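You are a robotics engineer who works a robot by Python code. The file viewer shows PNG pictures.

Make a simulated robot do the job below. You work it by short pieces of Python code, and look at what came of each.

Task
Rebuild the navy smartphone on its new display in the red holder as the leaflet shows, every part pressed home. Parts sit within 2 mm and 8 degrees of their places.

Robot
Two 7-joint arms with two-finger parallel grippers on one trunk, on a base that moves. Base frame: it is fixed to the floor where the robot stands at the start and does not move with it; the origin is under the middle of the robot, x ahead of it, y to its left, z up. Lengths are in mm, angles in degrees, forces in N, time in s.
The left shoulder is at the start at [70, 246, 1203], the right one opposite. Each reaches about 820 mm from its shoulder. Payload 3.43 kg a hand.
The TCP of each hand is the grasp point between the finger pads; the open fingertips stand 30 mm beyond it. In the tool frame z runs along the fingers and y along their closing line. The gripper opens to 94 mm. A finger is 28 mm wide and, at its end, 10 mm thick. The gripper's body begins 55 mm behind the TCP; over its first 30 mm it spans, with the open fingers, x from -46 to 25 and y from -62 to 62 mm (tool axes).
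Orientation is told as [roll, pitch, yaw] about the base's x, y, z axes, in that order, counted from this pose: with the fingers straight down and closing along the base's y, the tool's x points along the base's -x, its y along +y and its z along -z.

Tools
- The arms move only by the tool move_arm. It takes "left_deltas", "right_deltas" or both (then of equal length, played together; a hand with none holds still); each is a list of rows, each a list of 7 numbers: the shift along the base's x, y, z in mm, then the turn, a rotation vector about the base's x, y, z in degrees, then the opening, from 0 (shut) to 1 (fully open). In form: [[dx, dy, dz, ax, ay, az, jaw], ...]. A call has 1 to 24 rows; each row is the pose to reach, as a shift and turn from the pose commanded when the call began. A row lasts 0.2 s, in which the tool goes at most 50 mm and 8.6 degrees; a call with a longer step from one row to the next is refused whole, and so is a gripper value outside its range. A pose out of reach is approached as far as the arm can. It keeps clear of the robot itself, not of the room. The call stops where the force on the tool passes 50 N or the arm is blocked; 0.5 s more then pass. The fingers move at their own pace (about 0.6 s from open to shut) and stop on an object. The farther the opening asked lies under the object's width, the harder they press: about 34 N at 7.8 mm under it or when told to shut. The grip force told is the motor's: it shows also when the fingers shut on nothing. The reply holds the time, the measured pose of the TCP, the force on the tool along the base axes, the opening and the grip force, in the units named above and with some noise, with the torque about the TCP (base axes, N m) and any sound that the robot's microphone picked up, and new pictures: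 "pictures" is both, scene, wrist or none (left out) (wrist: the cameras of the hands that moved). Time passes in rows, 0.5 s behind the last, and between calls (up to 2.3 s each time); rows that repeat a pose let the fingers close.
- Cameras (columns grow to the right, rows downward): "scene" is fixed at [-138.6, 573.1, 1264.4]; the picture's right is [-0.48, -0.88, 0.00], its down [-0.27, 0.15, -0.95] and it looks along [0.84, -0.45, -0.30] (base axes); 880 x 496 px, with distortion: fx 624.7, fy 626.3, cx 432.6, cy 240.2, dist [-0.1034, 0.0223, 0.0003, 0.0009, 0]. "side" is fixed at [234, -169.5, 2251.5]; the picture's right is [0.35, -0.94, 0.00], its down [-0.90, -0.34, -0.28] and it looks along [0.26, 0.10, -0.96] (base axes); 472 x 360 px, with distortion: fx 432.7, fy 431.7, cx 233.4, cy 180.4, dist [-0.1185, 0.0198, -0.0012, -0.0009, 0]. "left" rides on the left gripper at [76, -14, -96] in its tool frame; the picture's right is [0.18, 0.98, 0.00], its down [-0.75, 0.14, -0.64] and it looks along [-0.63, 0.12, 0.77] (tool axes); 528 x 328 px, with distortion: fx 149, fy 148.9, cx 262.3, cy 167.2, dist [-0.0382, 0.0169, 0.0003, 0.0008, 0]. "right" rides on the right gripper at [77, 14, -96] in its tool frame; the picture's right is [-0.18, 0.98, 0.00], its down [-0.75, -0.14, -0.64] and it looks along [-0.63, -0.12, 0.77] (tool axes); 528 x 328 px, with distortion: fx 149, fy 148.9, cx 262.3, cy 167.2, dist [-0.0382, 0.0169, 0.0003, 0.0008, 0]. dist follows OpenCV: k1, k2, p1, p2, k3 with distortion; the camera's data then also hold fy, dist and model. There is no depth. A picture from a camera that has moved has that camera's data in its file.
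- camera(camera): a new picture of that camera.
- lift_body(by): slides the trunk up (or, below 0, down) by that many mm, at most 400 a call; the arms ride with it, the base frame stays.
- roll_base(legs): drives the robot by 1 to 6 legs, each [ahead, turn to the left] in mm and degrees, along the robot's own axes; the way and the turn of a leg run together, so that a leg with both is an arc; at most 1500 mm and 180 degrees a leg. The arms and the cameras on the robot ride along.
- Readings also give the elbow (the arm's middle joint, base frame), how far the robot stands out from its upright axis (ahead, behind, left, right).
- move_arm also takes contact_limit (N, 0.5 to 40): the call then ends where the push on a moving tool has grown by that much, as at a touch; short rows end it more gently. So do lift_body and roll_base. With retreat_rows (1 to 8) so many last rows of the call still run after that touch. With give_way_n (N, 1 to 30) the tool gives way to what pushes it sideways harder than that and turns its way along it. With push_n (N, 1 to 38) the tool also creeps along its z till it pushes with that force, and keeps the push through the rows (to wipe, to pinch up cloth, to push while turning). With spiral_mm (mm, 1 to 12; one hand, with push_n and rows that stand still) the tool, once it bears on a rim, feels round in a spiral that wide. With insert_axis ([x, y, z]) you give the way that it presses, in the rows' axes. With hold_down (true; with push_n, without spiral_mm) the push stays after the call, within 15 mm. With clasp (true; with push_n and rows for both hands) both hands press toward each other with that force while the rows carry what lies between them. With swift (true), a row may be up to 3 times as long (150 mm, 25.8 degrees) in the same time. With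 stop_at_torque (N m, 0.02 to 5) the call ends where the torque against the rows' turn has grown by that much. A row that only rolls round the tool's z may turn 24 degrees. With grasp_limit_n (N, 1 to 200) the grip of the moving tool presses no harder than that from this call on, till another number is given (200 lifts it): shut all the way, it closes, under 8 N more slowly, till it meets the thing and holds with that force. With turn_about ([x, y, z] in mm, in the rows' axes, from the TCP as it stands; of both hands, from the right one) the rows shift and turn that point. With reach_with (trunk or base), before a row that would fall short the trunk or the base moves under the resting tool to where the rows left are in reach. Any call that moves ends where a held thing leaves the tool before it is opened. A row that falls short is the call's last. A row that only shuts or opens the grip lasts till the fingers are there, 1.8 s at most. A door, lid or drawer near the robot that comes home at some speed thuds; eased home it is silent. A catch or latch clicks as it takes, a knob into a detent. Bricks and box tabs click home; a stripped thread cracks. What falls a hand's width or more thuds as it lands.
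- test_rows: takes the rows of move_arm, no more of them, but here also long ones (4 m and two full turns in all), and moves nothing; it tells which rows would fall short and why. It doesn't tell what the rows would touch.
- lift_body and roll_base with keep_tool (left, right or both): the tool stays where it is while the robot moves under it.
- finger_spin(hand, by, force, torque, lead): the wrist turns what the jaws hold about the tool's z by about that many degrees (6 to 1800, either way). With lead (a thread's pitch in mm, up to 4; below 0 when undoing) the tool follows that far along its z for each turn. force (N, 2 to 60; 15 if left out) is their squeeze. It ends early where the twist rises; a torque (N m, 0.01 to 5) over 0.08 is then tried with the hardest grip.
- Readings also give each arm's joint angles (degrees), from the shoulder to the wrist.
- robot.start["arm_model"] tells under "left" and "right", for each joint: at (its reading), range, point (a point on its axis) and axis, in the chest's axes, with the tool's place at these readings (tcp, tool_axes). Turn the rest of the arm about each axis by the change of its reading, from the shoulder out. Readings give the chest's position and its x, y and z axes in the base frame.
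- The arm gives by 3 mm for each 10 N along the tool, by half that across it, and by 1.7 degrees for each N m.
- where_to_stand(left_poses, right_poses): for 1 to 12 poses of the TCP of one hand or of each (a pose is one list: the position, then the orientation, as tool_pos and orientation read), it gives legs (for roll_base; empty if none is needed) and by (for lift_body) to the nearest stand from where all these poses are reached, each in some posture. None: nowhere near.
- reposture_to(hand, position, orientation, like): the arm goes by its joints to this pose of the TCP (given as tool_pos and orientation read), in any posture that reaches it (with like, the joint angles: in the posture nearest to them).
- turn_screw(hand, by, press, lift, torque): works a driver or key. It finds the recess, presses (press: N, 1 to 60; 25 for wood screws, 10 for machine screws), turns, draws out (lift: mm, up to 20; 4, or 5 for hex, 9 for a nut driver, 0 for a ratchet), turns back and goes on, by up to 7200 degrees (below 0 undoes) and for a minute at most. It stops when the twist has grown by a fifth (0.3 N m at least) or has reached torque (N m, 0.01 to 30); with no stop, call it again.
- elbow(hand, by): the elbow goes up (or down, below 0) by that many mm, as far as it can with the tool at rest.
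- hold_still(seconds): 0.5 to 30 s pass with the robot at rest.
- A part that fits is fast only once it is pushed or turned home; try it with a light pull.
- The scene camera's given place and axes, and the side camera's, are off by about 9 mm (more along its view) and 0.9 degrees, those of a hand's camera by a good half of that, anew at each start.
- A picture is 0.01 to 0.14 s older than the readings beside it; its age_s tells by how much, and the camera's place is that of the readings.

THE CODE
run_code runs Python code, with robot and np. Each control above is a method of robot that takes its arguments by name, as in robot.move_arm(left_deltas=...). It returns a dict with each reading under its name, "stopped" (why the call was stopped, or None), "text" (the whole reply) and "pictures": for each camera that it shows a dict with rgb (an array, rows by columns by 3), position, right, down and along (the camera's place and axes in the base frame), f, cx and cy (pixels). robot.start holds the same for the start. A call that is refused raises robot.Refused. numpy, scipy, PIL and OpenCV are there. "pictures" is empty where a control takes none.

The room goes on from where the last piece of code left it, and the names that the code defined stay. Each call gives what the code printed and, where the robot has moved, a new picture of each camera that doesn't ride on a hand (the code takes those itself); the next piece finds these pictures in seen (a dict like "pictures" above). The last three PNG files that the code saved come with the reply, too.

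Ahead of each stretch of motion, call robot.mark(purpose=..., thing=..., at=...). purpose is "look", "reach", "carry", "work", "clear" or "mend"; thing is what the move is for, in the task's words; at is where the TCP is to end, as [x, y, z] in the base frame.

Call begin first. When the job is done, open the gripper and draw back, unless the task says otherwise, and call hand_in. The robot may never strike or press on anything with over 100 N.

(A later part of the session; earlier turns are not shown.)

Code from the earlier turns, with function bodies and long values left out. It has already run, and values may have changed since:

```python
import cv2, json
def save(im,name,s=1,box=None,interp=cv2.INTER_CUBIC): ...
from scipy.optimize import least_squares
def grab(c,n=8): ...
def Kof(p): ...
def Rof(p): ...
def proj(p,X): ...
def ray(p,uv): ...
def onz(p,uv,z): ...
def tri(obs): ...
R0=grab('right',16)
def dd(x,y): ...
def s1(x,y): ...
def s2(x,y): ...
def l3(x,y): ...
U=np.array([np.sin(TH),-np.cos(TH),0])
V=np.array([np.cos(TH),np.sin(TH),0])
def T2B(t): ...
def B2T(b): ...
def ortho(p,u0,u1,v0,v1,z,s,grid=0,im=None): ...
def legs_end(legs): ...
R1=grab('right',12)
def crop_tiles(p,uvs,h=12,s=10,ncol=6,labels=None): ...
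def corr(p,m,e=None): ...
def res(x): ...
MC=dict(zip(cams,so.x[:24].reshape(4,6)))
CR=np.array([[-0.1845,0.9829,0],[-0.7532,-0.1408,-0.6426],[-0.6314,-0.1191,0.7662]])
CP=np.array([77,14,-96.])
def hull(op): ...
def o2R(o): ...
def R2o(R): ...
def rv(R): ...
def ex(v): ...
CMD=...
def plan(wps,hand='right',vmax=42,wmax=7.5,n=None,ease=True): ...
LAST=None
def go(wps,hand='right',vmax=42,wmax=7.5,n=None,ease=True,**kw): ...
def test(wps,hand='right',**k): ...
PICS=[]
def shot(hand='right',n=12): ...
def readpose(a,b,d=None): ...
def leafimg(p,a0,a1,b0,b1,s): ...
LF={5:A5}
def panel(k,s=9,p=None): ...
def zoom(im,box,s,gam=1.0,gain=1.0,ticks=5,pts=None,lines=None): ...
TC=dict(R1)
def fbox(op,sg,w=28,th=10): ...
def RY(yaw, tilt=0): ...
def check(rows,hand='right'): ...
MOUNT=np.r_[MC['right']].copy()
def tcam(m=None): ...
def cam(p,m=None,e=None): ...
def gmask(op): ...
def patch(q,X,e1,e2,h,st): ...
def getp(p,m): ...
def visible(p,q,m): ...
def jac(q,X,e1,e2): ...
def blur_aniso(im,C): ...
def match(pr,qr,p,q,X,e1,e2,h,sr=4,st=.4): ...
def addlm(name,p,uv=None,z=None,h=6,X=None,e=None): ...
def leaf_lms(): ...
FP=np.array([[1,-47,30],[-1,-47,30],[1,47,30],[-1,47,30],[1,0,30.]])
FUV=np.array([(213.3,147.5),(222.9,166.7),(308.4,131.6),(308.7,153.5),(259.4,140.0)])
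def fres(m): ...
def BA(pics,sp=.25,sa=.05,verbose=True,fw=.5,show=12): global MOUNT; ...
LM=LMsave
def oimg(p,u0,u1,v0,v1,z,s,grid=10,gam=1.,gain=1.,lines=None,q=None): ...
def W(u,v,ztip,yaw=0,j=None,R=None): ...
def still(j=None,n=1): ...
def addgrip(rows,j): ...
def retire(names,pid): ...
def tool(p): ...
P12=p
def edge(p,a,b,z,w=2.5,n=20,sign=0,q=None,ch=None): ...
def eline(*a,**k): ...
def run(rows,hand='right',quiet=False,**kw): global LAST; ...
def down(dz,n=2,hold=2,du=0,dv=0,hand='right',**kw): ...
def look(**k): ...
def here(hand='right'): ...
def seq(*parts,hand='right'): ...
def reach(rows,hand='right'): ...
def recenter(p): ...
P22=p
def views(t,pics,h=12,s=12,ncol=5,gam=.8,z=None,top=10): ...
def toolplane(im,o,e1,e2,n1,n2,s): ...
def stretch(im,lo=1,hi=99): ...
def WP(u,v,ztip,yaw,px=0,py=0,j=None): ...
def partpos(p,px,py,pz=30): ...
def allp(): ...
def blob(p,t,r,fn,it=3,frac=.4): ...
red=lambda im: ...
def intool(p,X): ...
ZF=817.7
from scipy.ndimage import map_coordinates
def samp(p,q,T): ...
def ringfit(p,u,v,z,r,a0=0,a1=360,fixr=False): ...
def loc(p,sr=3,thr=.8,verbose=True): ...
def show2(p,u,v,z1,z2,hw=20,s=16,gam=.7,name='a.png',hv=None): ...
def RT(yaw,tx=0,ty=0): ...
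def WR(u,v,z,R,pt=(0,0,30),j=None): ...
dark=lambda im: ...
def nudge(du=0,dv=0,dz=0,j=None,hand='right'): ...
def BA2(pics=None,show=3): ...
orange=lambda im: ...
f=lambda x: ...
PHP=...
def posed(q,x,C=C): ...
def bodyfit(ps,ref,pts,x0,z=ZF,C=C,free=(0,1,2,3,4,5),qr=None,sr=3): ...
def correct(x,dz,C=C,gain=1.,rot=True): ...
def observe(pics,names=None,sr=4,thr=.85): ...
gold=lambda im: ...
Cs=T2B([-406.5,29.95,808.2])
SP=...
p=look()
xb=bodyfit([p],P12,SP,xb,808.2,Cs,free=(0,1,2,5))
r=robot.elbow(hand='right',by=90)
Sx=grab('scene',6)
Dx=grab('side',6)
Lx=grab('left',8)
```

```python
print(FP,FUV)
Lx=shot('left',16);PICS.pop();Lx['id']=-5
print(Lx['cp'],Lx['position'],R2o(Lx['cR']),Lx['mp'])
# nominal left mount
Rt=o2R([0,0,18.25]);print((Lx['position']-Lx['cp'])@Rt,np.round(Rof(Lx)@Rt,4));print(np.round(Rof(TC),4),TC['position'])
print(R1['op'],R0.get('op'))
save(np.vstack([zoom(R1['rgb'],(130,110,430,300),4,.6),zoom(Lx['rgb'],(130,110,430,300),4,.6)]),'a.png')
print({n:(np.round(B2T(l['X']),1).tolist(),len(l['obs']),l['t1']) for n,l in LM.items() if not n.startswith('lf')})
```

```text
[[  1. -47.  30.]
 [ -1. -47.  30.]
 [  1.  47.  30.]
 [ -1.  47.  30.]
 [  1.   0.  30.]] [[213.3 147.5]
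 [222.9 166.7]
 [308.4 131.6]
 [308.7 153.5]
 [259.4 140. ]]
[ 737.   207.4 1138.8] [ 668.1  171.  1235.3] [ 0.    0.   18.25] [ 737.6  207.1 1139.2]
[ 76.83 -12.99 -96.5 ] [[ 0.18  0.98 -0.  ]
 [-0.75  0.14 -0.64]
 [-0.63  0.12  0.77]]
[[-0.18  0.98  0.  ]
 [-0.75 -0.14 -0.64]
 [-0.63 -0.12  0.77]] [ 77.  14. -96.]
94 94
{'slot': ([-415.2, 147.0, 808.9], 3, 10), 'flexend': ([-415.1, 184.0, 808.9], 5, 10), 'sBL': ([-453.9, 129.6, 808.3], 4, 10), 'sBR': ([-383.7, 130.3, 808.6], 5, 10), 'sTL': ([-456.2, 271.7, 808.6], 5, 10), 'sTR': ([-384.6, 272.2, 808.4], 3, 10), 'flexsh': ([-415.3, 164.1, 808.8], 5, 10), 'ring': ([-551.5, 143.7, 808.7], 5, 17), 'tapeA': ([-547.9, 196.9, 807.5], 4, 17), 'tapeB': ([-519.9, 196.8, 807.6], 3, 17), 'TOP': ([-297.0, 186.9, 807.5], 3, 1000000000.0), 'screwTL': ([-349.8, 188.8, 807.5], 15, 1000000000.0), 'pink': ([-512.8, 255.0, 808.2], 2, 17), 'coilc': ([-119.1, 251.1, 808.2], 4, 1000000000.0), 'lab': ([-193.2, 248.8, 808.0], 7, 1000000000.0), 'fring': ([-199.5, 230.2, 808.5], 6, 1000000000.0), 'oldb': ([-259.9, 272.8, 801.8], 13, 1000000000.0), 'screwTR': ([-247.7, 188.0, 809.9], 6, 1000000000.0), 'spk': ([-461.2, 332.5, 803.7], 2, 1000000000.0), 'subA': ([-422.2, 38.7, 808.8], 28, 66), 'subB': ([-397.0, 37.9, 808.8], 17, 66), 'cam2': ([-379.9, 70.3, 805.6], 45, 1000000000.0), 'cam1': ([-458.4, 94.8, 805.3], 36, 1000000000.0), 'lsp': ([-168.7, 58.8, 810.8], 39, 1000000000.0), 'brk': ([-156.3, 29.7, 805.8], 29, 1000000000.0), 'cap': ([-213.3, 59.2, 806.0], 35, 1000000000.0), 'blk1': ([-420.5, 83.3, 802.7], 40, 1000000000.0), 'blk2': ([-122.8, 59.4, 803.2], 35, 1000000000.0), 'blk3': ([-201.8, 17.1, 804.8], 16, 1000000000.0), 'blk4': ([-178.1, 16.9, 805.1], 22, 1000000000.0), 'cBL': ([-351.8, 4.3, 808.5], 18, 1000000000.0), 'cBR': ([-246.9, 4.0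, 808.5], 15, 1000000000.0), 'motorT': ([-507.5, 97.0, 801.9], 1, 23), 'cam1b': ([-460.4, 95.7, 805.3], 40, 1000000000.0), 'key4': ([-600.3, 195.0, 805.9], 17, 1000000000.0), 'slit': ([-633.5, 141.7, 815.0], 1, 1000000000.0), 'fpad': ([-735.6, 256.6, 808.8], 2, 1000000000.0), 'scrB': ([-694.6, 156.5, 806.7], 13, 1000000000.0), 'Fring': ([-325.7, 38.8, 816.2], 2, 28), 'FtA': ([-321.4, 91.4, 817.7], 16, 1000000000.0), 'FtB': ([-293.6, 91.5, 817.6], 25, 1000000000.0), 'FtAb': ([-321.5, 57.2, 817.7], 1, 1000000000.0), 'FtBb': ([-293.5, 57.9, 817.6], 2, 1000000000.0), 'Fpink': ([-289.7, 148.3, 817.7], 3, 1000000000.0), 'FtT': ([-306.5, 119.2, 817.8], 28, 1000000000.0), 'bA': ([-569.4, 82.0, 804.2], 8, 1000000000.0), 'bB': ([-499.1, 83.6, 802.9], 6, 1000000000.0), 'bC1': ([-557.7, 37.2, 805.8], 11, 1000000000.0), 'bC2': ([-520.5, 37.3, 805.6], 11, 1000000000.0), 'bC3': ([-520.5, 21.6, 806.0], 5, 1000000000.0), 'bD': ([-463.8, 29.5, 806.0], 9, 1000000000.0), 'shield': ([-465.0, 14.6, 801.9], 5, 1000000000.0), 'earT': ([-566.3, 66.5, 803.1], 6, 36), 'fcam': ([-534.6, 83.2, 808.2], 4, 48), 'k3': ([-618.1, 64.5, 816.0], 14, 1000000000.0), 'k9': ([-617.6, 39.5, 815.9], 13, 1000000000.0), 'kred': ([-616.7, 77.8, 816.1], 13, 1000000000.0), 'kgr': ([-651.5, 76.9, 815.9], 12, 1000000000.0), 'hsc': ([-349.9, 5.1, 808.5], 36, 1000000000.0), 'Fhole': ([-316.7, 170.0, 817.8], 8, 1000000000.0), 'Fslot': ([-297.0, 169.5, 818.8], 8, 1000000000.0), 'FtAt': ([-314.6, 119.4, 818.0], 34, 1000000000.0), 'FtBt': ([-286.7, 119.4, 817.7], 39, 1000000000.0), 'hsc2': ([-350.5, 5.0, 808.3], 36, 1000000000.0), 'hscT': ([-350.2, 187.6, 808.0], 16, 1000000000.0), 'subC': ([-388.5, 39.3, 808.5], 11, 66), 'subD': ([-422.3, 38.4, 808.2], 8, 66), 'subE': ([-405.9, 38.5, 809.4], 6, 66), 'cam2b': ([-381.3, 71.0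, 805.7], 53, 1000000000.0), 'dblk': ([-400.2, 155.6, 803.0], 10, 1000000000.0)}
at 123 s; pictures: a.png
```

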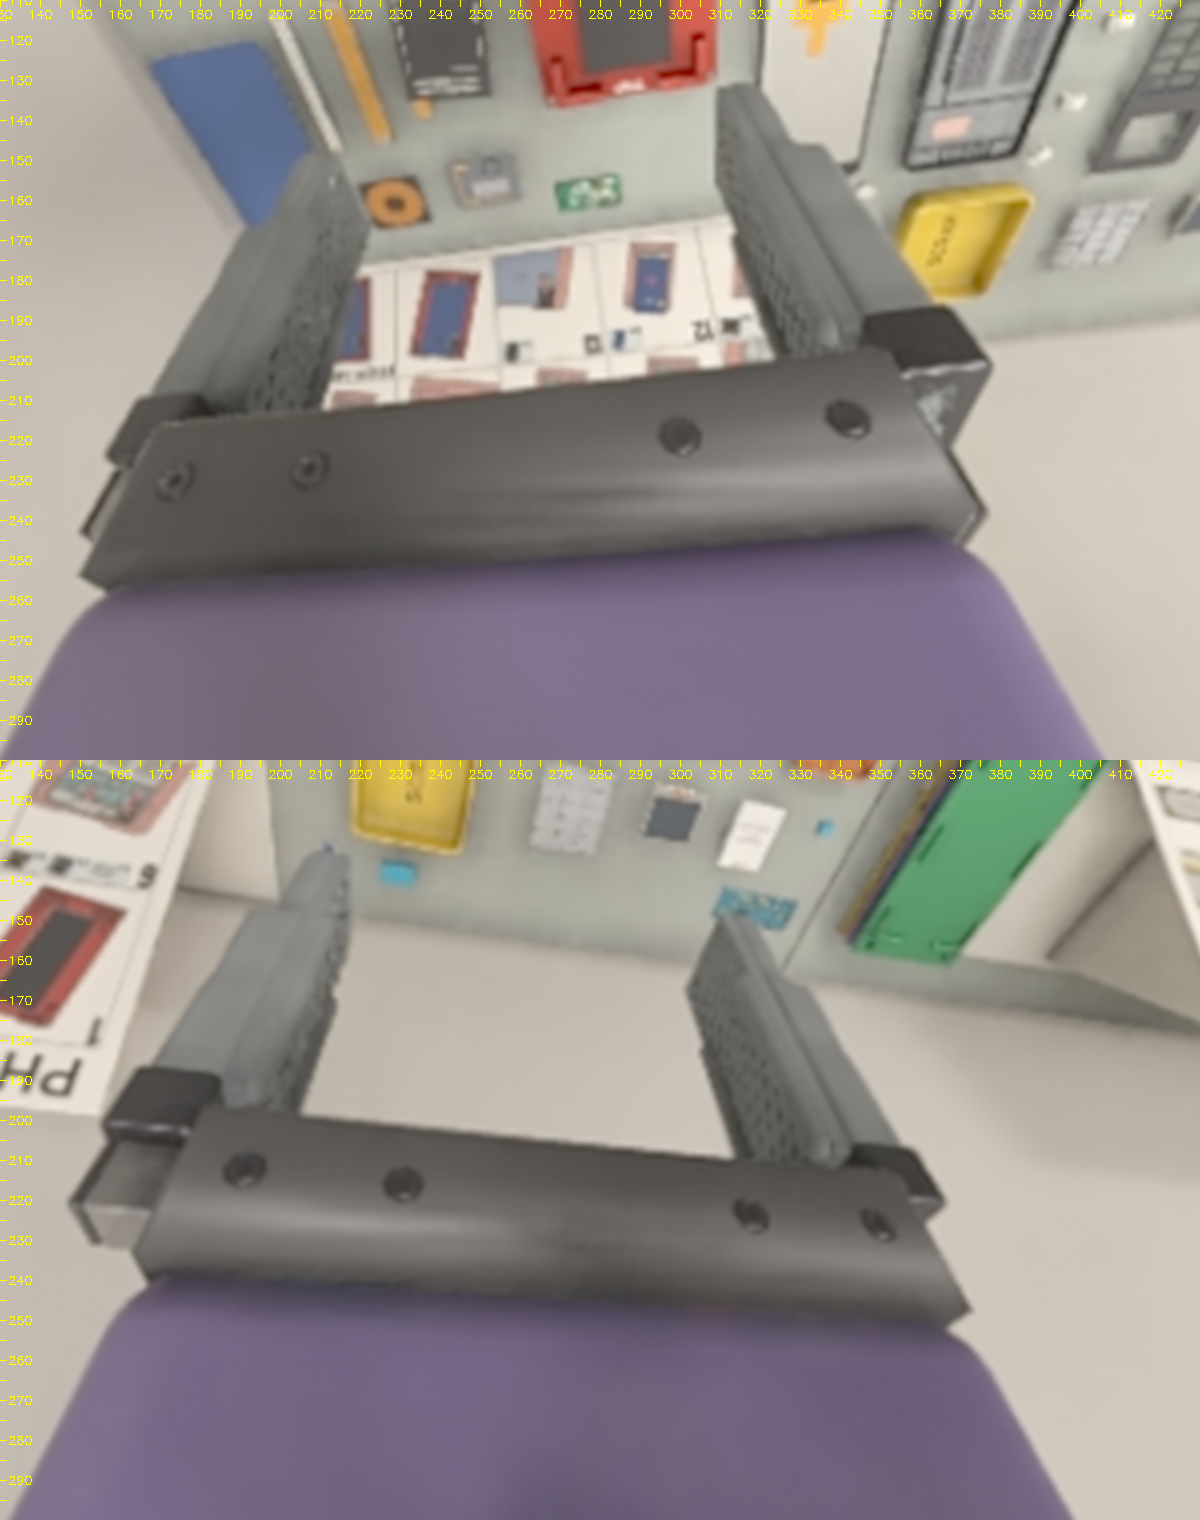

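```python
TCL=dict(TC);TCL['position']=np.array([76.,-14,-96]);M_=Rof(TC)*[1,-1,1];M_[0]*=-1
TCL['right'],TCL['down'],TCL['along']=M_
for k in('f','fy','cx','cy','dist'): TCL[k]=Lx[k]
print(np.round(M_-Rof(Lx)@Rt,4).tolist())
TCS={'right':TC,'left':TCL};MOUNTS={'right':MOUNT,'left':MC['left'].copy()}
def tcam(m=None,hand='right'): return corr(TCS[hand],MOUNTS[hand] if m is None else m)
def cam(p,m=None,e=None):
    t=tcam(m,p.get('cam','right'));q=dict(p)
    if e is None: e=p.get('e',np.zeros(6))
    Rt=ex(e[3:])@p['cR'];q['position']=p['cp']+e[:3]+Rt@t['position']
    q['right'],q['down'],q['along']=Rof(t)@Rt.T;return q
def gmask(op,hand='right'):
    m=np.zeros((328,528),np.uint8)
    poly=[(165,213),(356,195),(380,240),(428,328),(110,328),(146,252)] if hand=='right' else [(178,195),(357,211),(376,247),(418,328),(100,328),(144,228)]
    cv2.fillPoly(m,[np.array(poly)],1)
    for sg in(-1,1):
        Q=np.array([[x,sg*(op/2+y),z] for x in(-15,15) for y,z in[(-1,31),(12,31),(-1,-55),(22,-55),(17,2)]])
        cv2.fillConvexPoly(m,cv2.convexHull(proj(tcam(None,hand),Q).astype(np.int32)),1)
    return cv2.dilate(m,np.ones((5,5),np.uint8))
def visible(p,q,m):
    if m[...,0].min()<1 or m[...,0].max()>526 or m[...,1].min()<1 or m[...,1].max()>326: return False
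    if 'mask' not in p: p['mask']=gmask(p['op'],p.get('cam','right'))
    return p['mask'][m[...,1].astype(int),m[...,0].astype(int)].max()==0
def recenter(p):
    if 'mp' in p and 'cp1' not in p:
        T=TCS[p.get('cam','right')]
        p.setdefault('cp0',p['cp'].copy());p['cp1']=1
        tp,tR=tool(p);had='e' in p
        Rc=Rof(p).T@Rof(T);Rm=ex(rv(Rc@p['mR'].T)/2)@p['mR']
        m=(p['mp']+p['position']-Rm@T['position'])/2;w=.35 if np.linalg.norm(m-p['cp0'])<2.2 else 0
        p['cp']=w*p['cp0']+(1-w)*m;p['cR']=Rm;p['sig']=.42 if w else .55
        p['e']=np.r_[tp-p['cp'],rv(tR@Rm.T)] if had else np.zeros(6)
print(R1.get('cam'),R0.get('cam'))
def hole(im,c,r=7):
    g=im.mean(2);c=np.array(c,float)
    for i in range(4):
        a,b=np.meshgrid(np.arange(-r,r+.1,.25),np.arange(-r,r+.1,.25));s=map_coordinates(g,[c[1]+b,c[0]+a],order=3)
        ring=(a*a+b*b>(r-1)**2)&(a*a+b*b<r*r);A=np.stack([a,b,a*0+1],-1);bg=A@np.linalg.lstsq(A[ring],s[ring],rcond=None)[0]
        w=np.clip(1-s/bg-.06,0,.12)*(a*a+b*b<r*r);c=c+[(w*a).sum()/w.sum(),(w*b).sum()/w.sum()]
    return c
HR=np.array([hole(R1['rgb'],c) for c in[(173.7,230.2),(207.3,227),(300,219),(342,214.8)]]);HL=np.array([hole(Lx['rgb'],c) for c in[(191.2,212.2),(230.7,216),(317.7,223.7),(349.2,226)]])
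print(HR,HL)
t=tcam();d=ray(t,HR)
for x in(10,12,14,16,18,20): print(x,(t['position']+d*((x-t['position'][0])/d[:,0])[:,None]).round(2).tolist())
recenter(Lx);Lx['op']=94;q=cam(Lx);ob=[]
for n,l in LM.items():
    if l['t1']<1e8 or len(l['obs'])<2: continue
    qr=cam(l['ref']);e1,e2=l['e'];nn=np.cross(e1,e2);d=ray(qr,l['uv'])[0];X=qr['position']+d*((l['X']-qr['position'])@nn)/(d@nn)
    m=match(l['ref'],qr,Lx,q,X,e1,e2,max(l['h'],10),10,.8)
    if m and m[1]>.8: ob.append((n,l['X'],m[0]));print(n,m[1].round(2),m[0]-proj(q,l['X']))
```

```text
[[-0.0005, 0.0001, -0.0001], [0.0013, -0.0007, -0.0016], [-0.0016, 0.0001, -0.0014]]
right right
[[175.35 230.58]
 [208.78 227.62]
 [299.89 218.96]
 [341.76 214.61]] [[191.35 212.56]
 [230.8  216.26]
 [317.84 223.78]
 [349.6  226.18]]
10 [[10.0, -51.44, -56.86], [10.0, -29.65, -56.75], [10.0, 23.0, -56.53], [10.0, 44.93, -56.45]]
12 [[12.0, -49.64, -58.0], [12.0, -28.43, -57.9], [12.0, 22.83, -57.69], [12.0, 44.18, -57.61]]
14 [[14.0, -47.85, -59.15], [14.0, -27.21, -59.05], [14.0, 22.65, -58.84], [14.0, 43.42, -58.76]]
16 [[16.0, -46.06, -60.29], [16.0, -25.99, -60.2], [16.0, 22.48, -59.99], [16.0, 42.67, -59.92]]
18 [[18.0, -44.26, -61.44], [18.0, -24.78, -61.34], [18.0, 22.3, -61.15], [18.0, 41.91, -61.07]]
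20 [[20.0, -42.47, -62.58], [20.0, -23.56, -62.49], [20.0, 22.13, -62.3], [20.0, 41.16, -62.23]]
lf7_36_178 0.98 [3.15 3.57]
lf7_28_138 0.93 [2.56 3.53]
lf6_61_176 0.97 [3.19 3.71]
lf6_38_176 0.97 [3.01 3.48]
lf6_50_185 0.95 [3.25 3.57]
lf6_32_140 0.92 [2.53 3.52]
lf6_47_133 0.87 [2.75 3.67]
lf6_66_134 0.9 [3.09 3.85]
lf11_24_145 0.85 [2.56 3.36]
key4 0.9 [-1.16  5.25]
at 123 s; pictures: none, as the robot has not moved
```

```python
ob=[]
Lx['e']=np.zeros(6)
X_=np.array([LM[n]['X'] for n in['lf7_36_178','lf7_28_138','lf6_61_176','lf6_38_176','lf6_50_185','lf6_32_140','lf6_47_133','lf6_66_134','lf11_24_145']])
HR[0]=[173.7,230.2];HR[1]=[207.3,227.0]
def holes(h): return np.array([[h[0],s,h[1]] for s in(-h[2],-h[3],h[3],h[2])])
def lmobs(p,hmin=10,sr=10,thr=.8):
    q=cam(p);ob=[]
    for n,l in LM.items():
        if l['t1']<1e8 or len(l['obs'])<2: continue
        qr=cam(l['ref']);e1,e2=l['e'];nn=np.cross(e1,e2);d=ray(qr,l['uv'])[0];X=qr['position']+d*((l['X']-qr['position'])@nn)/(d@nn)
        m=match(l['ref'],qr,p,q,X,e1,e2,max(l['h'],hmin),sr,.8)
        if m and m[1]>thr: ob.append((n,l['X'],m[0]))
    return ob
hx=np.array([21,-62.5,41,22.5])
for it in range(3):
    ob=lmobs(Lx,10,10 if it==0 else 6);Xo=np.array([o[1] for o in ob]);uo=np.array([o[2] for o in ob])
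    def f(x):
        return np.r_[((proj(cam(Lx,x[:6],x[6:12]),Xo)-uo)/.2).ravel(),x[6:9]/.5,x[9:12]/.07,((proj(tcam(),holes(x[12:]))-HR)/.25).ravel(),((proj(tcam(x[:6],'left'),holes(x[12:]))-HL)/.2).ravel()]
    so=least_squares(f,np.r_[MOUNTS['left'],Lx['e'],hx],loss='soft_l1');MOUNTS['left']=so.x[:6];Lx['e']=so.x[6:12];hx=so.x[12:]
    print(len(ob),so.x,np.median(abs(so.fun[:2*len(ob)]))*.2,so.fun[-16:]*.22)
print(np.sqrt(np.diag(np.linalg.inv(so.jac.T@so.jac))))
print(tcam(None,'left')['position'])
def fl(hand,op):
    t=tcam(None,hand);L=[]
    for sg in(-1,1):
        L.append(proj(t,np.array([[12,sg*(op/2+10),30],[12,sg*op/2,30],[-12,sg*op/2,30],[-14,sg*op/2,20],[-14,sg*op/2,-10]])));L.append(proj(t,np.array([[12,sg*op/2,30],[14,sg*op/2,20],[14,sg*op/2,-10]])))
    return L
save(np.vstack([zoom(R1['rgb'],(180,120,350,200),8,.6,lines=fl('right',94)),zoom(Lx['rgb'],(180,120,350,200),8,.6,lines=fl('left',94))]),'a.png')
```

```text
10 [ -2.85  -4.47 -13.71   0.43   0.57   0.71  -0.05   0.09  -0.12   0.02   0.01  -0.01  24.46 -64.81  39.5   21.7 ] 0.08012471511408847 [ 0.07 -0.09 -0.04  0.25 -0.1  -0.1   0.06  0.   -0.06  0.04  0.04  0.05  0.09 -0.09 -0.08 -0.01]
70 [ -2.6   -4.52 -13.74   0.4    0.42   0.76  -0.24   0.76  -0.45   0.02   0.    -0.02  24.48 -64.82  39.48  21.69] 0.06551636046962983 [ 0.06 -0.09 -0.04  0.25 -0.12 -0.1   0.04 -0.   -0.04  0.07 -0.01  0.06  0.05 -0.1  -0.03 -0.02]
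71 [ -2.62  -4.51 -13.74   0.41   0.43   0.76  -0.2    0.71  -0.42   0.02   0.    -0.02  24.48 -64.82  39.48  21.69] 0.06755746262005857 [ 0.06 -0.09 -0.04  0.25 -0.12 -0.1   0.04  0.   -0.05  0.07 -0.01  0.06  0.05 -0.1  -0.03 -0.02]
[0.15 0.15 0.18 0.08 0.08 0.06 0.39 0.28 0.43 0.06 0.07 0.07 0.24 0.15 0.16 0.1 ]
[  87.59  -18.84 -103.63]
at 123 s; pictures: a.png
```

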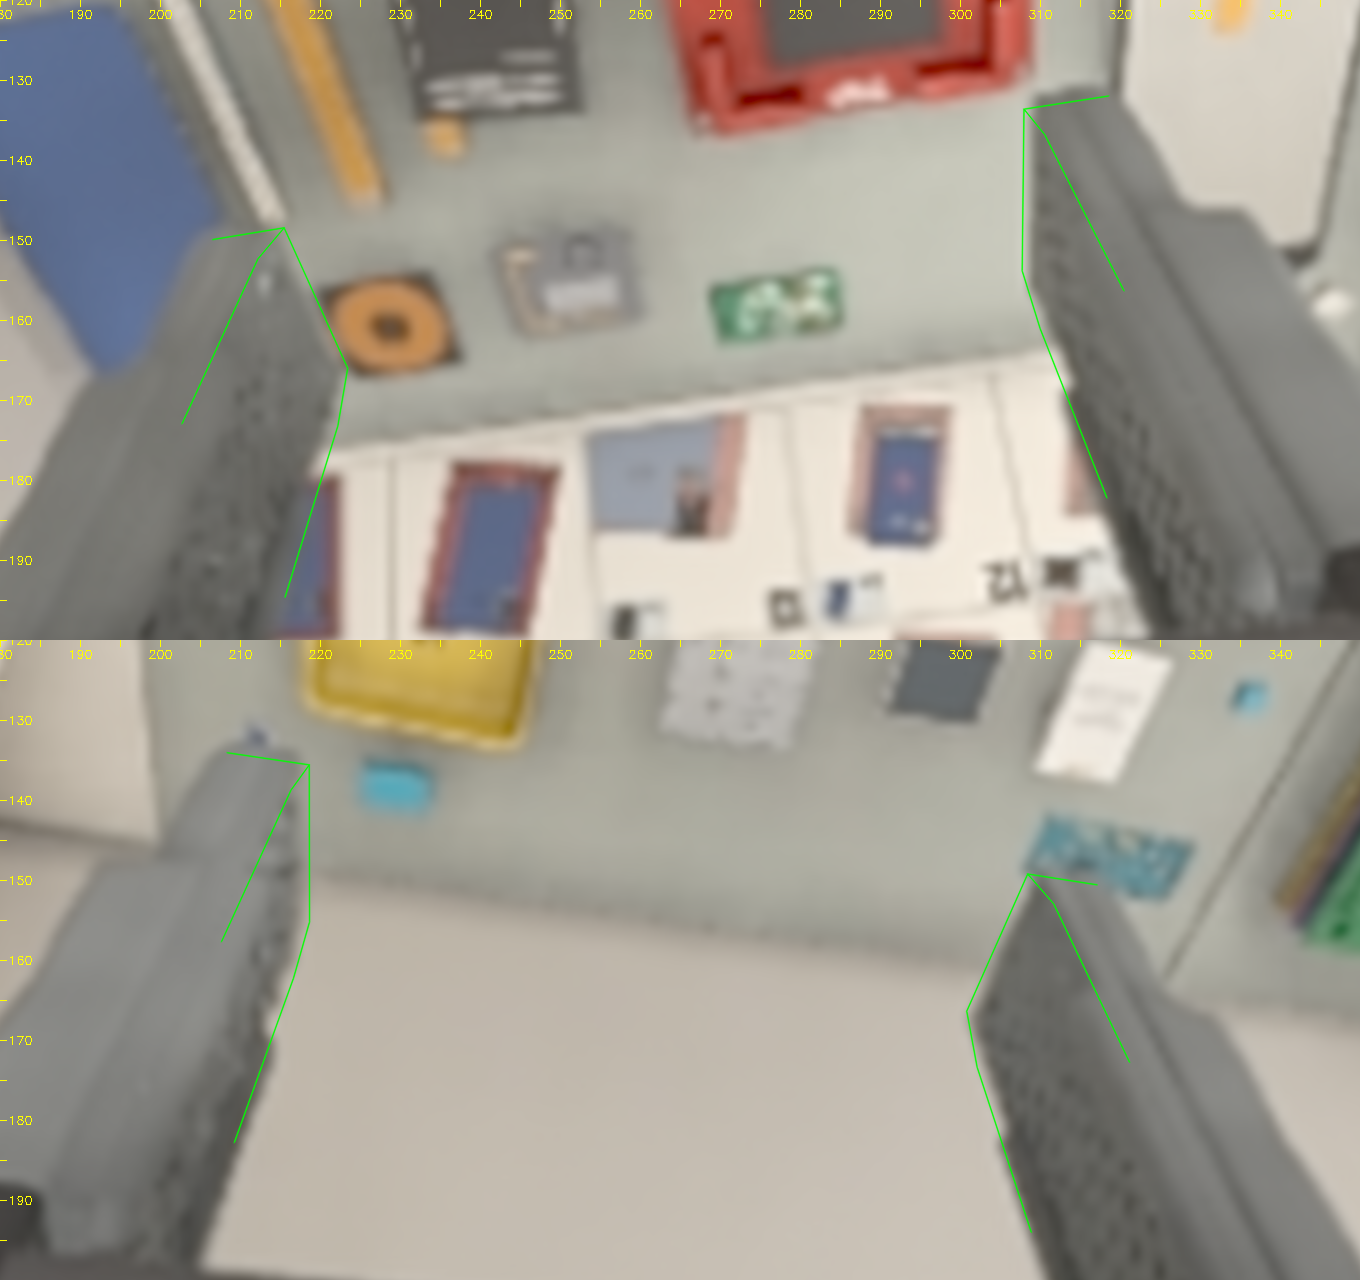

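```python
qS=corr(Sx,MC['scene'])
save(np.hstack([oimg(Lx,-920,-760,350,510,801,4,20,gam=.8),ortho(qS,-920,-760,350,510,801,4,20)]),'a.png')
save(np.hstack([oimg(Lx,-580,-420,350,510,801,4,20,gam=.8),ortho(qS,-580,-420,350,510,801,4,20)]),'b.png')
print(robot.start['arm_model']['left'])
```

```text
{'at': [136.62, -5.77, 25.85, 64.46, 11.77, -88.13, 52.71], 'range': [[-66.0, 170.0], [-23.0, 147.0], [-147.0, 147.0], [2.0, 144.0], [-164.0, 164.0], [-164.0, 164.0], [-172.0, 172.0]], 'point': [[69.8, 177.1, 0.1], [69.8, 246.3, 0.1], [129.2, 237.6, 62.9], [286.2, 204.4, 190.2], [388.3, 160.7, 188.5], [583.3, 61.8, 126.0], [583.3, 61.8, 71.0]], 'axis': [[0.0, -1.0, 0.0001], [-0.7269, 0.0, 0.6868], [-0.6833, 0.1005, -0.7232], [0.379, 0.8954, -0.2337], [-0.8576, 0.4347, 0.2747], [-0.6889, -0.5246, 0.5001], [0.0, 0.0, 1.0]], 'slides': [False, False, False, False, False, False, False], 'tcp': [583.4, 61.8, -64.0], 'tool_axes': [[-1.0, -0.0001, 0.0], [-0.0001, 1.0, 0.0], [0.0, 0.0, -1.0]]}
at 123 s; pictures: a.png, b.png
```

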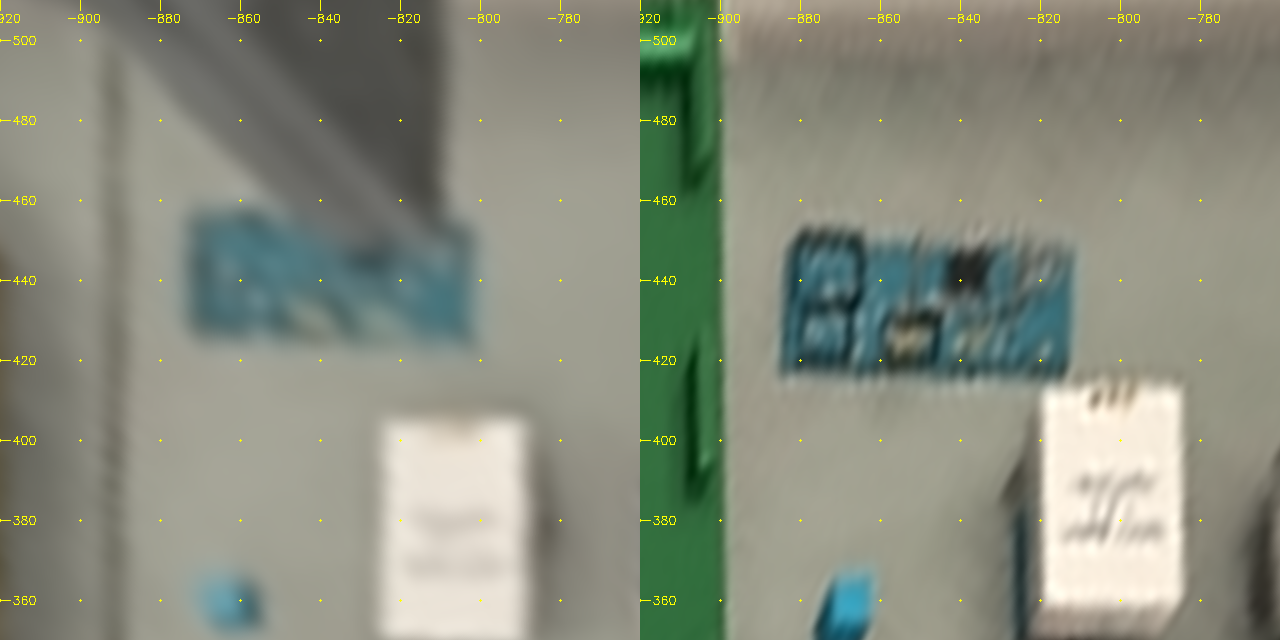

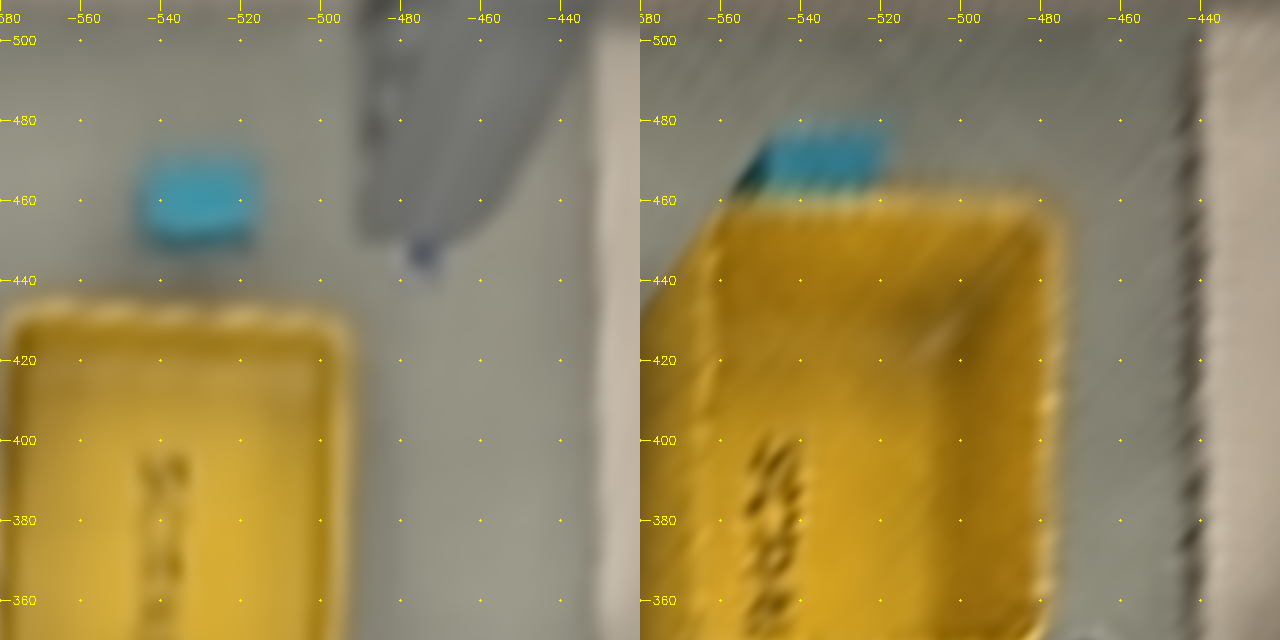

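```python
Lx['id']=len(PICS);PICS.append(Lx)
robot.mark(purpose='reach',thing='main board',at=[float(x) for x in T2B([-838,432,830])])
r=robot.roll_base(legs=[[25,-20]],keep_tool='left');print(r['text'])
def resync(r,hands=('left','right')):
    global LAST
    LAST=r
    for h in hands:
        CMD[h]['p']=np.array(r[h+'_tool_pos'],float);CMD[h]['R']=o2R(r[h+'_orientation'])
        print(h,here(h),'elbow',B2T(r[h+'_elbow']))
resync(r)
```

```text
time_s: 127.1
left_tool_pos: [738.1, 206.7, 1138.9]
left_orientation: [-0.2, -0.2, 18.1]
left_contact_force: [0.3, -0.4, 0.1]
left_ft_torque: [-0.03, -0.01, 0.02]
left_opening: 94.2
left_grip_force: 0.1
left_joint angles: [159.4, 12.9, 8.4, 99.4, 3.6, -73.3, 51.7]
left_elbow: [432.5, 269.7, 1458.4]
right_tool_pos: [603.7, -293.6, 895.2]
right_orientation: [-0.1, 0.0, -1.9]
right_contact_force: [-0.4, 0.2, -0.4]
right_ft_torque: [0.02, 0.0, 0.0]
right_opening: 39.4
right_grip_force: 0.0
right_joint angles: [139.6, 8.5, 2.2, 126.6, -27.5, -17.5, 31.7]
right_elbow: [494.8, -325.9, 1402.7]
trunk travel left (down, up): [-783.0, 57.0]
robot x, y, heading: [230.1, -27.6, -1.7]
stands out: [560.0, 272.0, 367.0, 342.0]
chest position: [226.8, -30.5, 1204.0]
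chest axes: [[0.9995, -0.0308, -0.0002], [0.0308, 0.9995, 0.0], [0.0002, 0.0, 1.0]]
left [-604.24  294.36 1108.9 ] elbow [-758.7    23.08 1458.4 ]
right [-170.02   11.81  865.2 ] elbow [-173.   -101.72 1402.7 ]
at 127 s; pictures: scene, side
```

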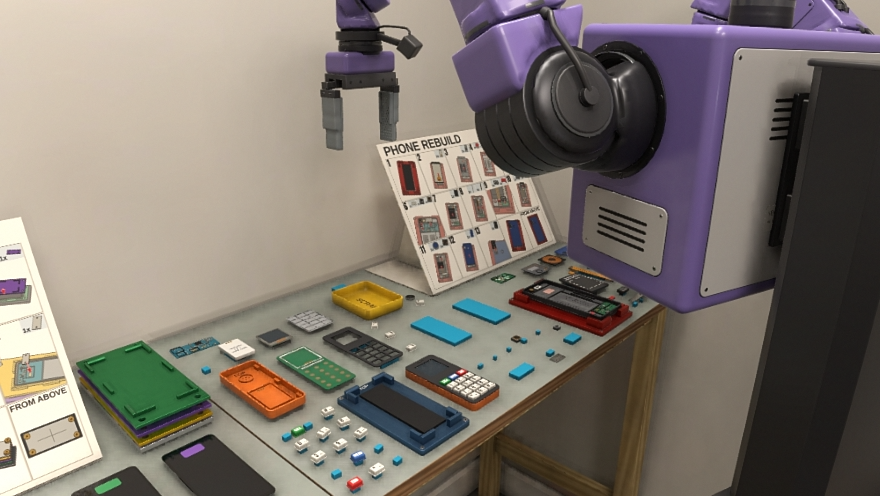

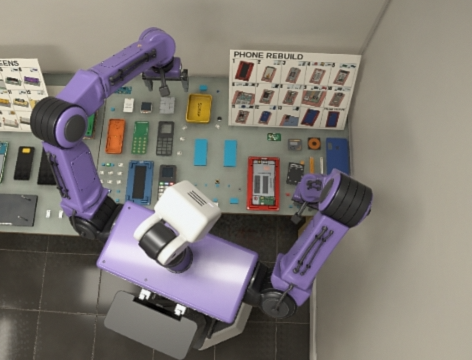

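```python
P76=look(sr=4);save(P76['rgb'],'a.png',2.5)
L2=shot('left');loc(L2,sr=5)
save(oimg(P76,-240,-20,0,130,806,6,10,gam=.8),'b.png')
rows=plan([W(-800,400,960,-2,90),W(-838,428,850,-2.5,88)],'left');reach(rows,'left')
rows2=plan([W(-838,432,799,-2.5,88)],'left');reach(rows2,'left')
```

```text
pic 76 n 46 tip [-169.97   11.49  865.99] vs cmd [ 0.04 -0.27  0.79] yaw -19.95 res 0.05
pic 77 n 75 tip [-605.59  293.55 1108.76] vs cmd [-1.34 -0.69 -0.14] yaw 0.10 res 0.09
11 every row is in reach
11 every row is in reach
at 127 s; pictures: scene, side, a.png, b.png
```

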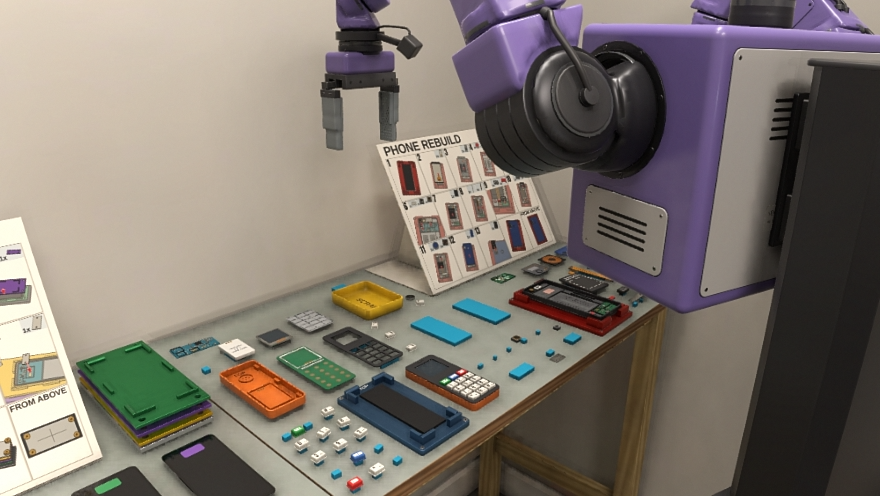

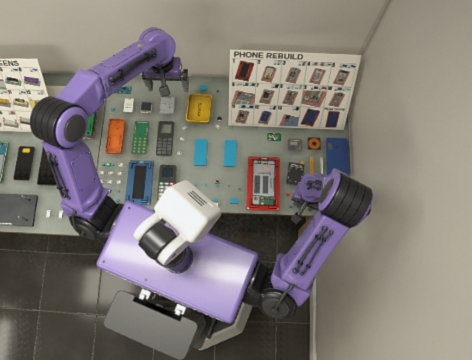

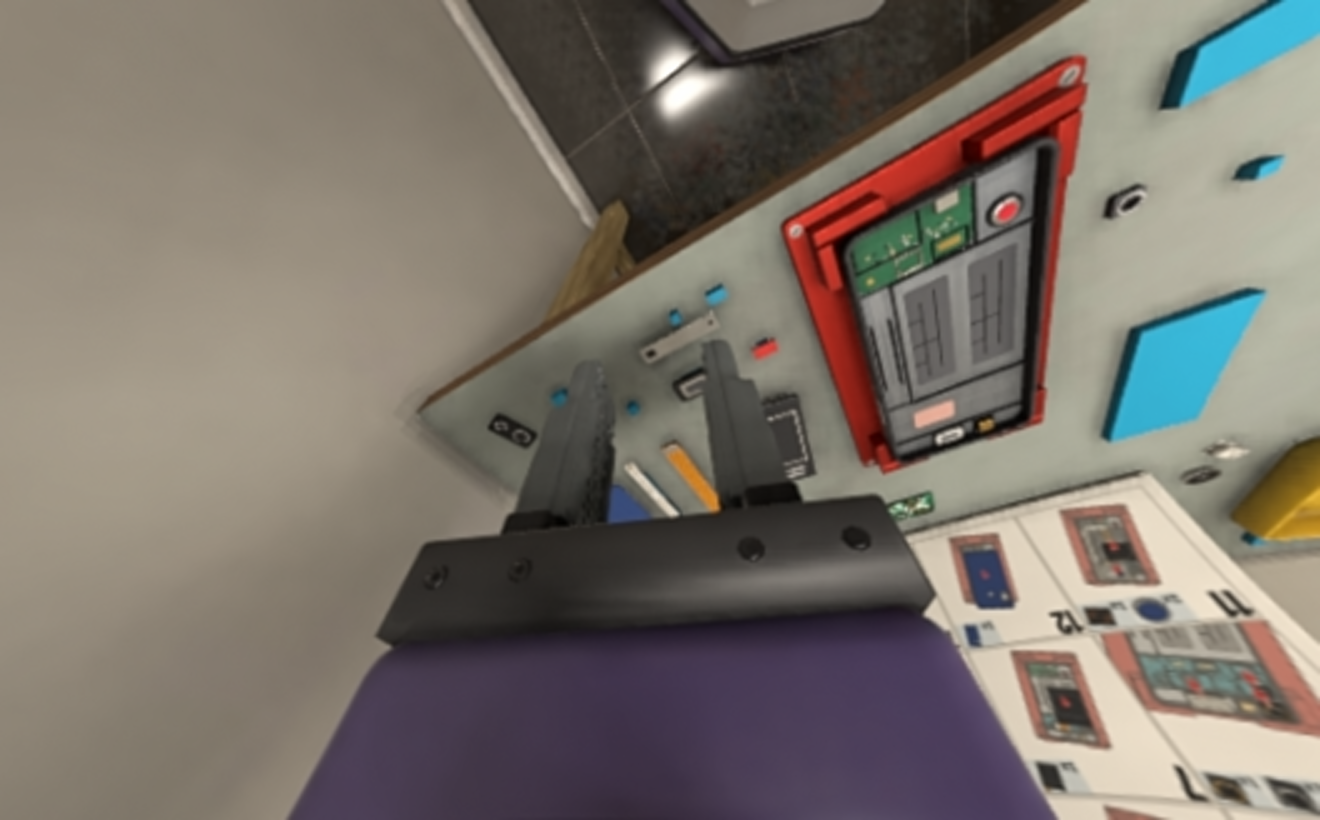

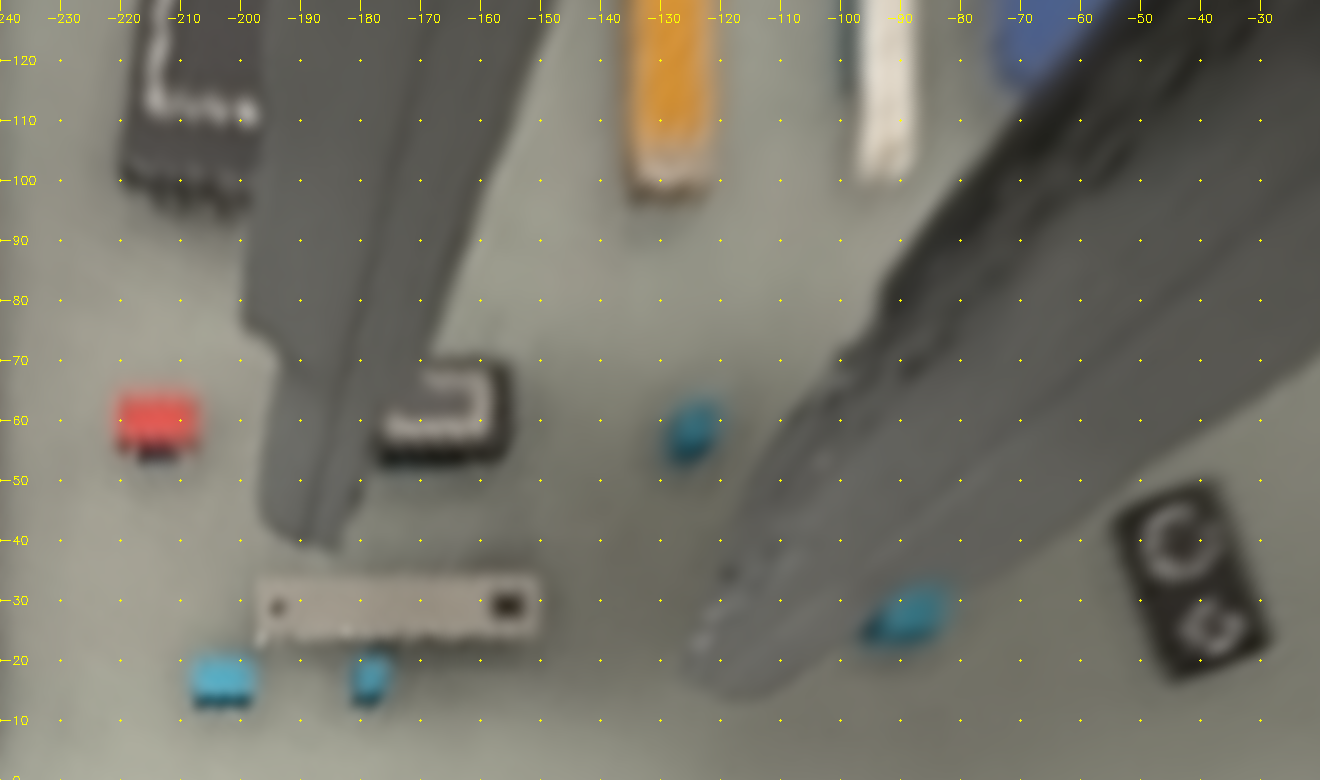

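```python
CMD['left']['R']=RY(.1);CMD['right']['R']=RY(-19.95);CMD['left']['p']=CMD['left']['p']+U*-.8+V*-.4
rows=plan([W(-800,400,930,-2,88),W(-838,424,846,-2.5,86)],'left')
robot.mark(purpose='reach',thing='main board',at=[float(x) for x in T2B([-838,432,830])])
run(rows,'left')
P78=loc(shot('left'),sr=4);save(P78['rgb'],'a.png',2.5)
save(oimg(P78,-900,-780,400,510,801,9,10,gam=.8),'b.png')
```

```text
t129.9 tip [-836.51  423.37  845.2 ] err [ 1.28 -0.62 -0.8 ] rot [-0.39 -0.11 -0.1 ] F [ 0.19 -0.06  0.1 ] Tq [-0.02  0.03  0.01] op 86.7 gf 0.0 stop None []
pic 78 n 0 tip [-837.99  423.38  845.95] vs cmd [-0.21 -0.63 -0.05] yaw -2.65 res -1.00
at 130 s; pictures: scene, side, a.png, b.png
```

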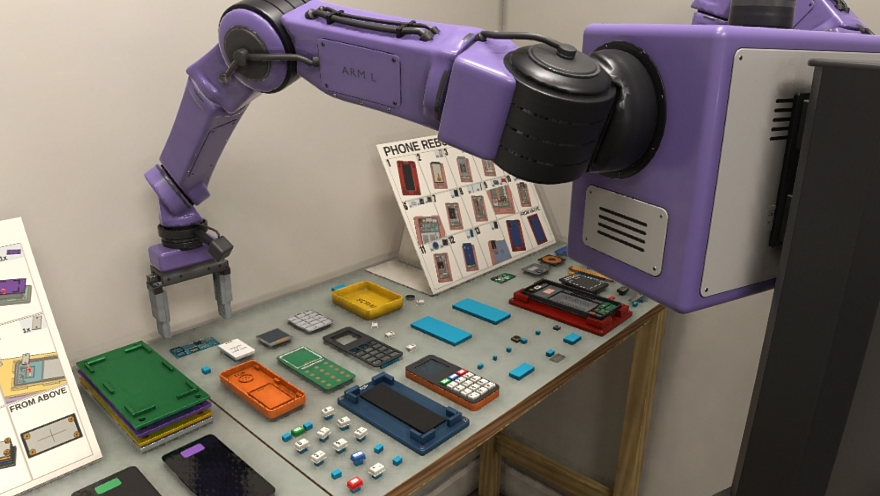

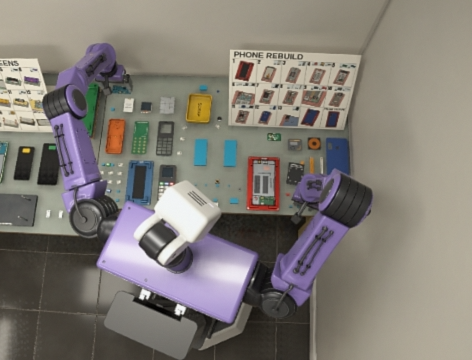

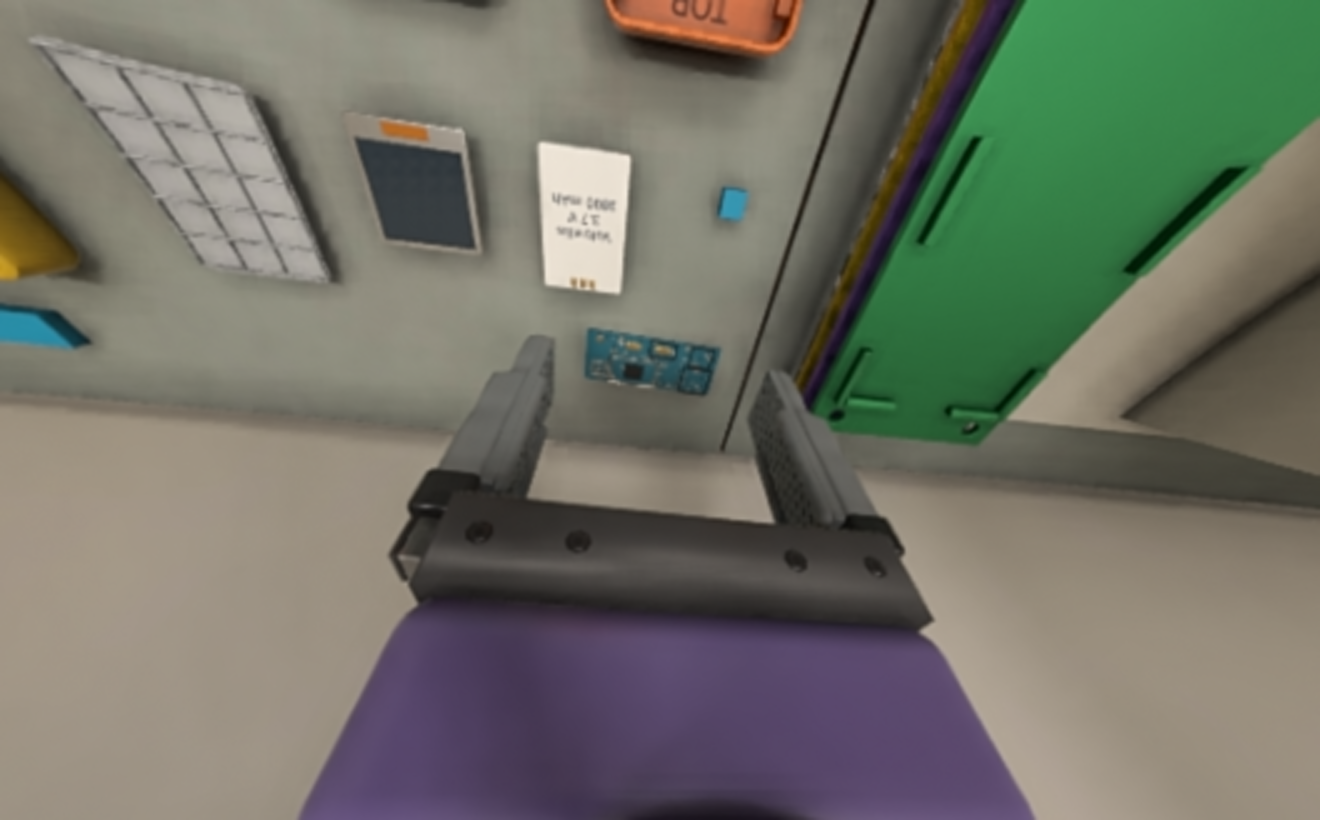

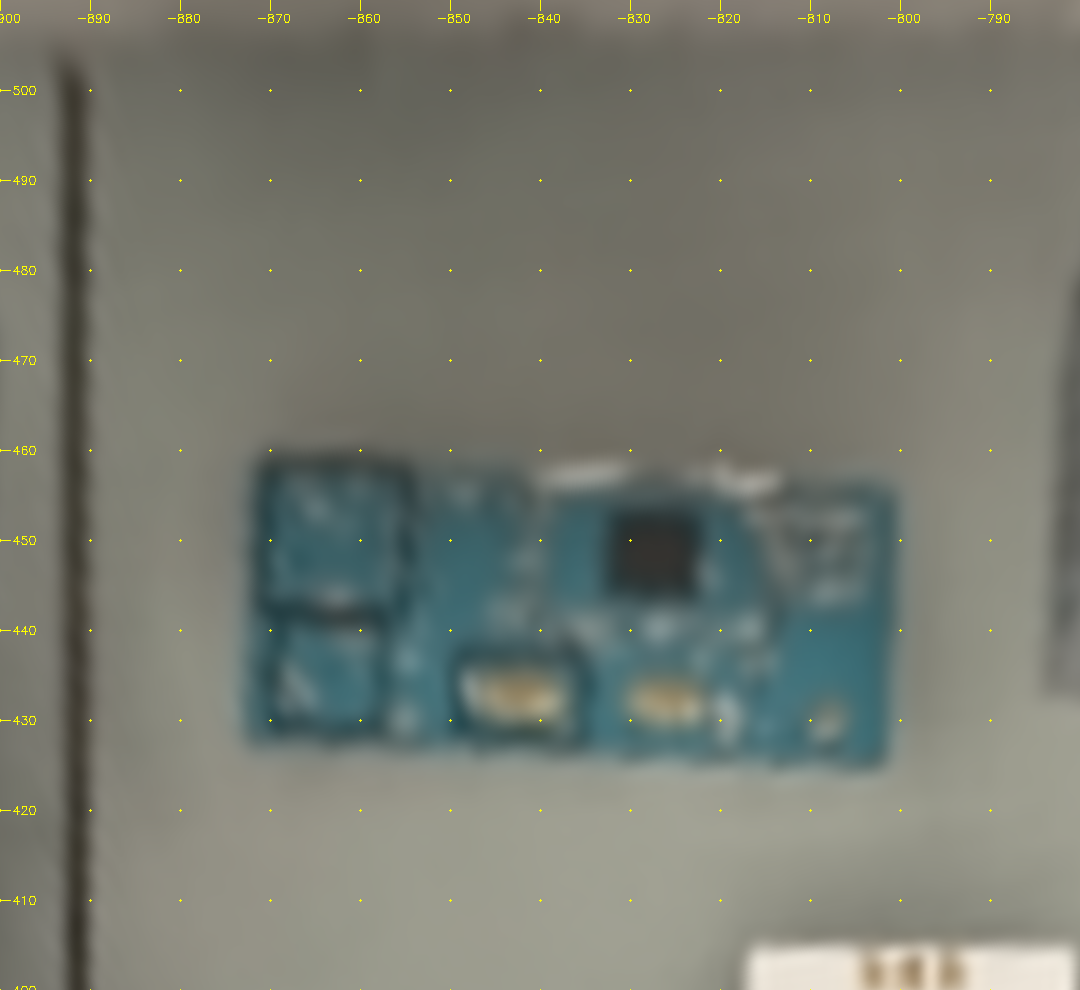

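```python
teal=np.array([1,-.2,-.3])
p=P78;z=800.6
for nm,a,b in[('near',(-868,427),(-805,424.5)),('far',(-853,458),(-843,457.6)),('far2',(-811,456.3),(-803,456)),('left',(-872.8,430),(-872.4,440)),('right',(-801.5,428),(-800.4,452))]:
    print(nm,eline(p,a,b,z))
t=tcam(None,'left');d=ray(t,[(165,232),(372,247),(181,196.5),(356,211)]);print(t['position']+d*((24.5-t['position'][0])/d[:,0])[:,None])
print(B2T(onz(cam(p),[(230,177),(290,180),(500,203)],799.9)))
print(LAST['left_joint angles'],[l for l in LAST['text'].split('\n') if 'allow' in l])
rows=plan([WP(-837,438,825,-70,0,0,60),WP(-833,441,812,-92.3,0,0,44)],'left');reach(rows,'left')
reach(plan([W(-833,400,900,-92),W(-500,200,900,-90),W(-296,146.7,820,-89.6)],'left'),'left')
save(views([-299.6,146.7,817.7],[q for q in PICS if q.get('cam')=='right' and q['id']>=56],h=42,s=5,ncol=3,top=6),'a.png')
```

```text
near (array([-836.48,  426.14]), np.float64(-2.73), np.float64(0.31))
far (array([-847.99,  458.17]), np.float64(0.73), np.float64(0.32))
far2 (array([-807.  ,  456.11]), np.float64(0.9), np.float64(0.42))
left (array([-872.61,  435.  ]), np.float64(-4.54), np.float64(0.18))
right (array([-800.62,  439.99]), np.float64(-3.27), np.float64(0.17))
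[[ 24.5  -46.42 -74.54]
 [ 24.5   46.18 -74.92]
 [ 24.5  -47.15 -56.61]
 [ 24.5   48.82 -54.71]]
[[ -795.1    509.47   799.9 ]
 [ -895.45   503.64   799.9 ]
 [-1317.05   512.27   799.9 ]]
[112.9, 38.7, 5.2, 62.6, -9.8, -57.2, 14.6] ["left joints allow a turn about the tool's z of: [210.0, -180.0]"]
13 every row is in reach
Traceback (most recent call last):
  File "code101", line 9, in <module>
    reach(plan([W(-833,400,900,-92),W(-500,200,900,-90),W(-296,146.7,820,-89.6)],'left'),'left')
    ~~~~~^^^^^^^^^^^^^^^^^^^^^^^^^^^^^^^^^^^^^^^^^^^^^^^^^^^^^^^^^^^^^^^^^^^^^^^^^^^^^^^^^^^^^^^
  File "code27", line 15, in reach
    t=robot.test_rows(**{hand+'_deltas':rows})['text'];print(len(rows),t);return t.startswith('every')
      ~~~~~~~~~~~~~~~^^^^^^^^^^^^^^^^^^^^^^^^^
Refused: the rows must be a list of 1 to 24 entries
at 130 s; pictures: scene, side
```

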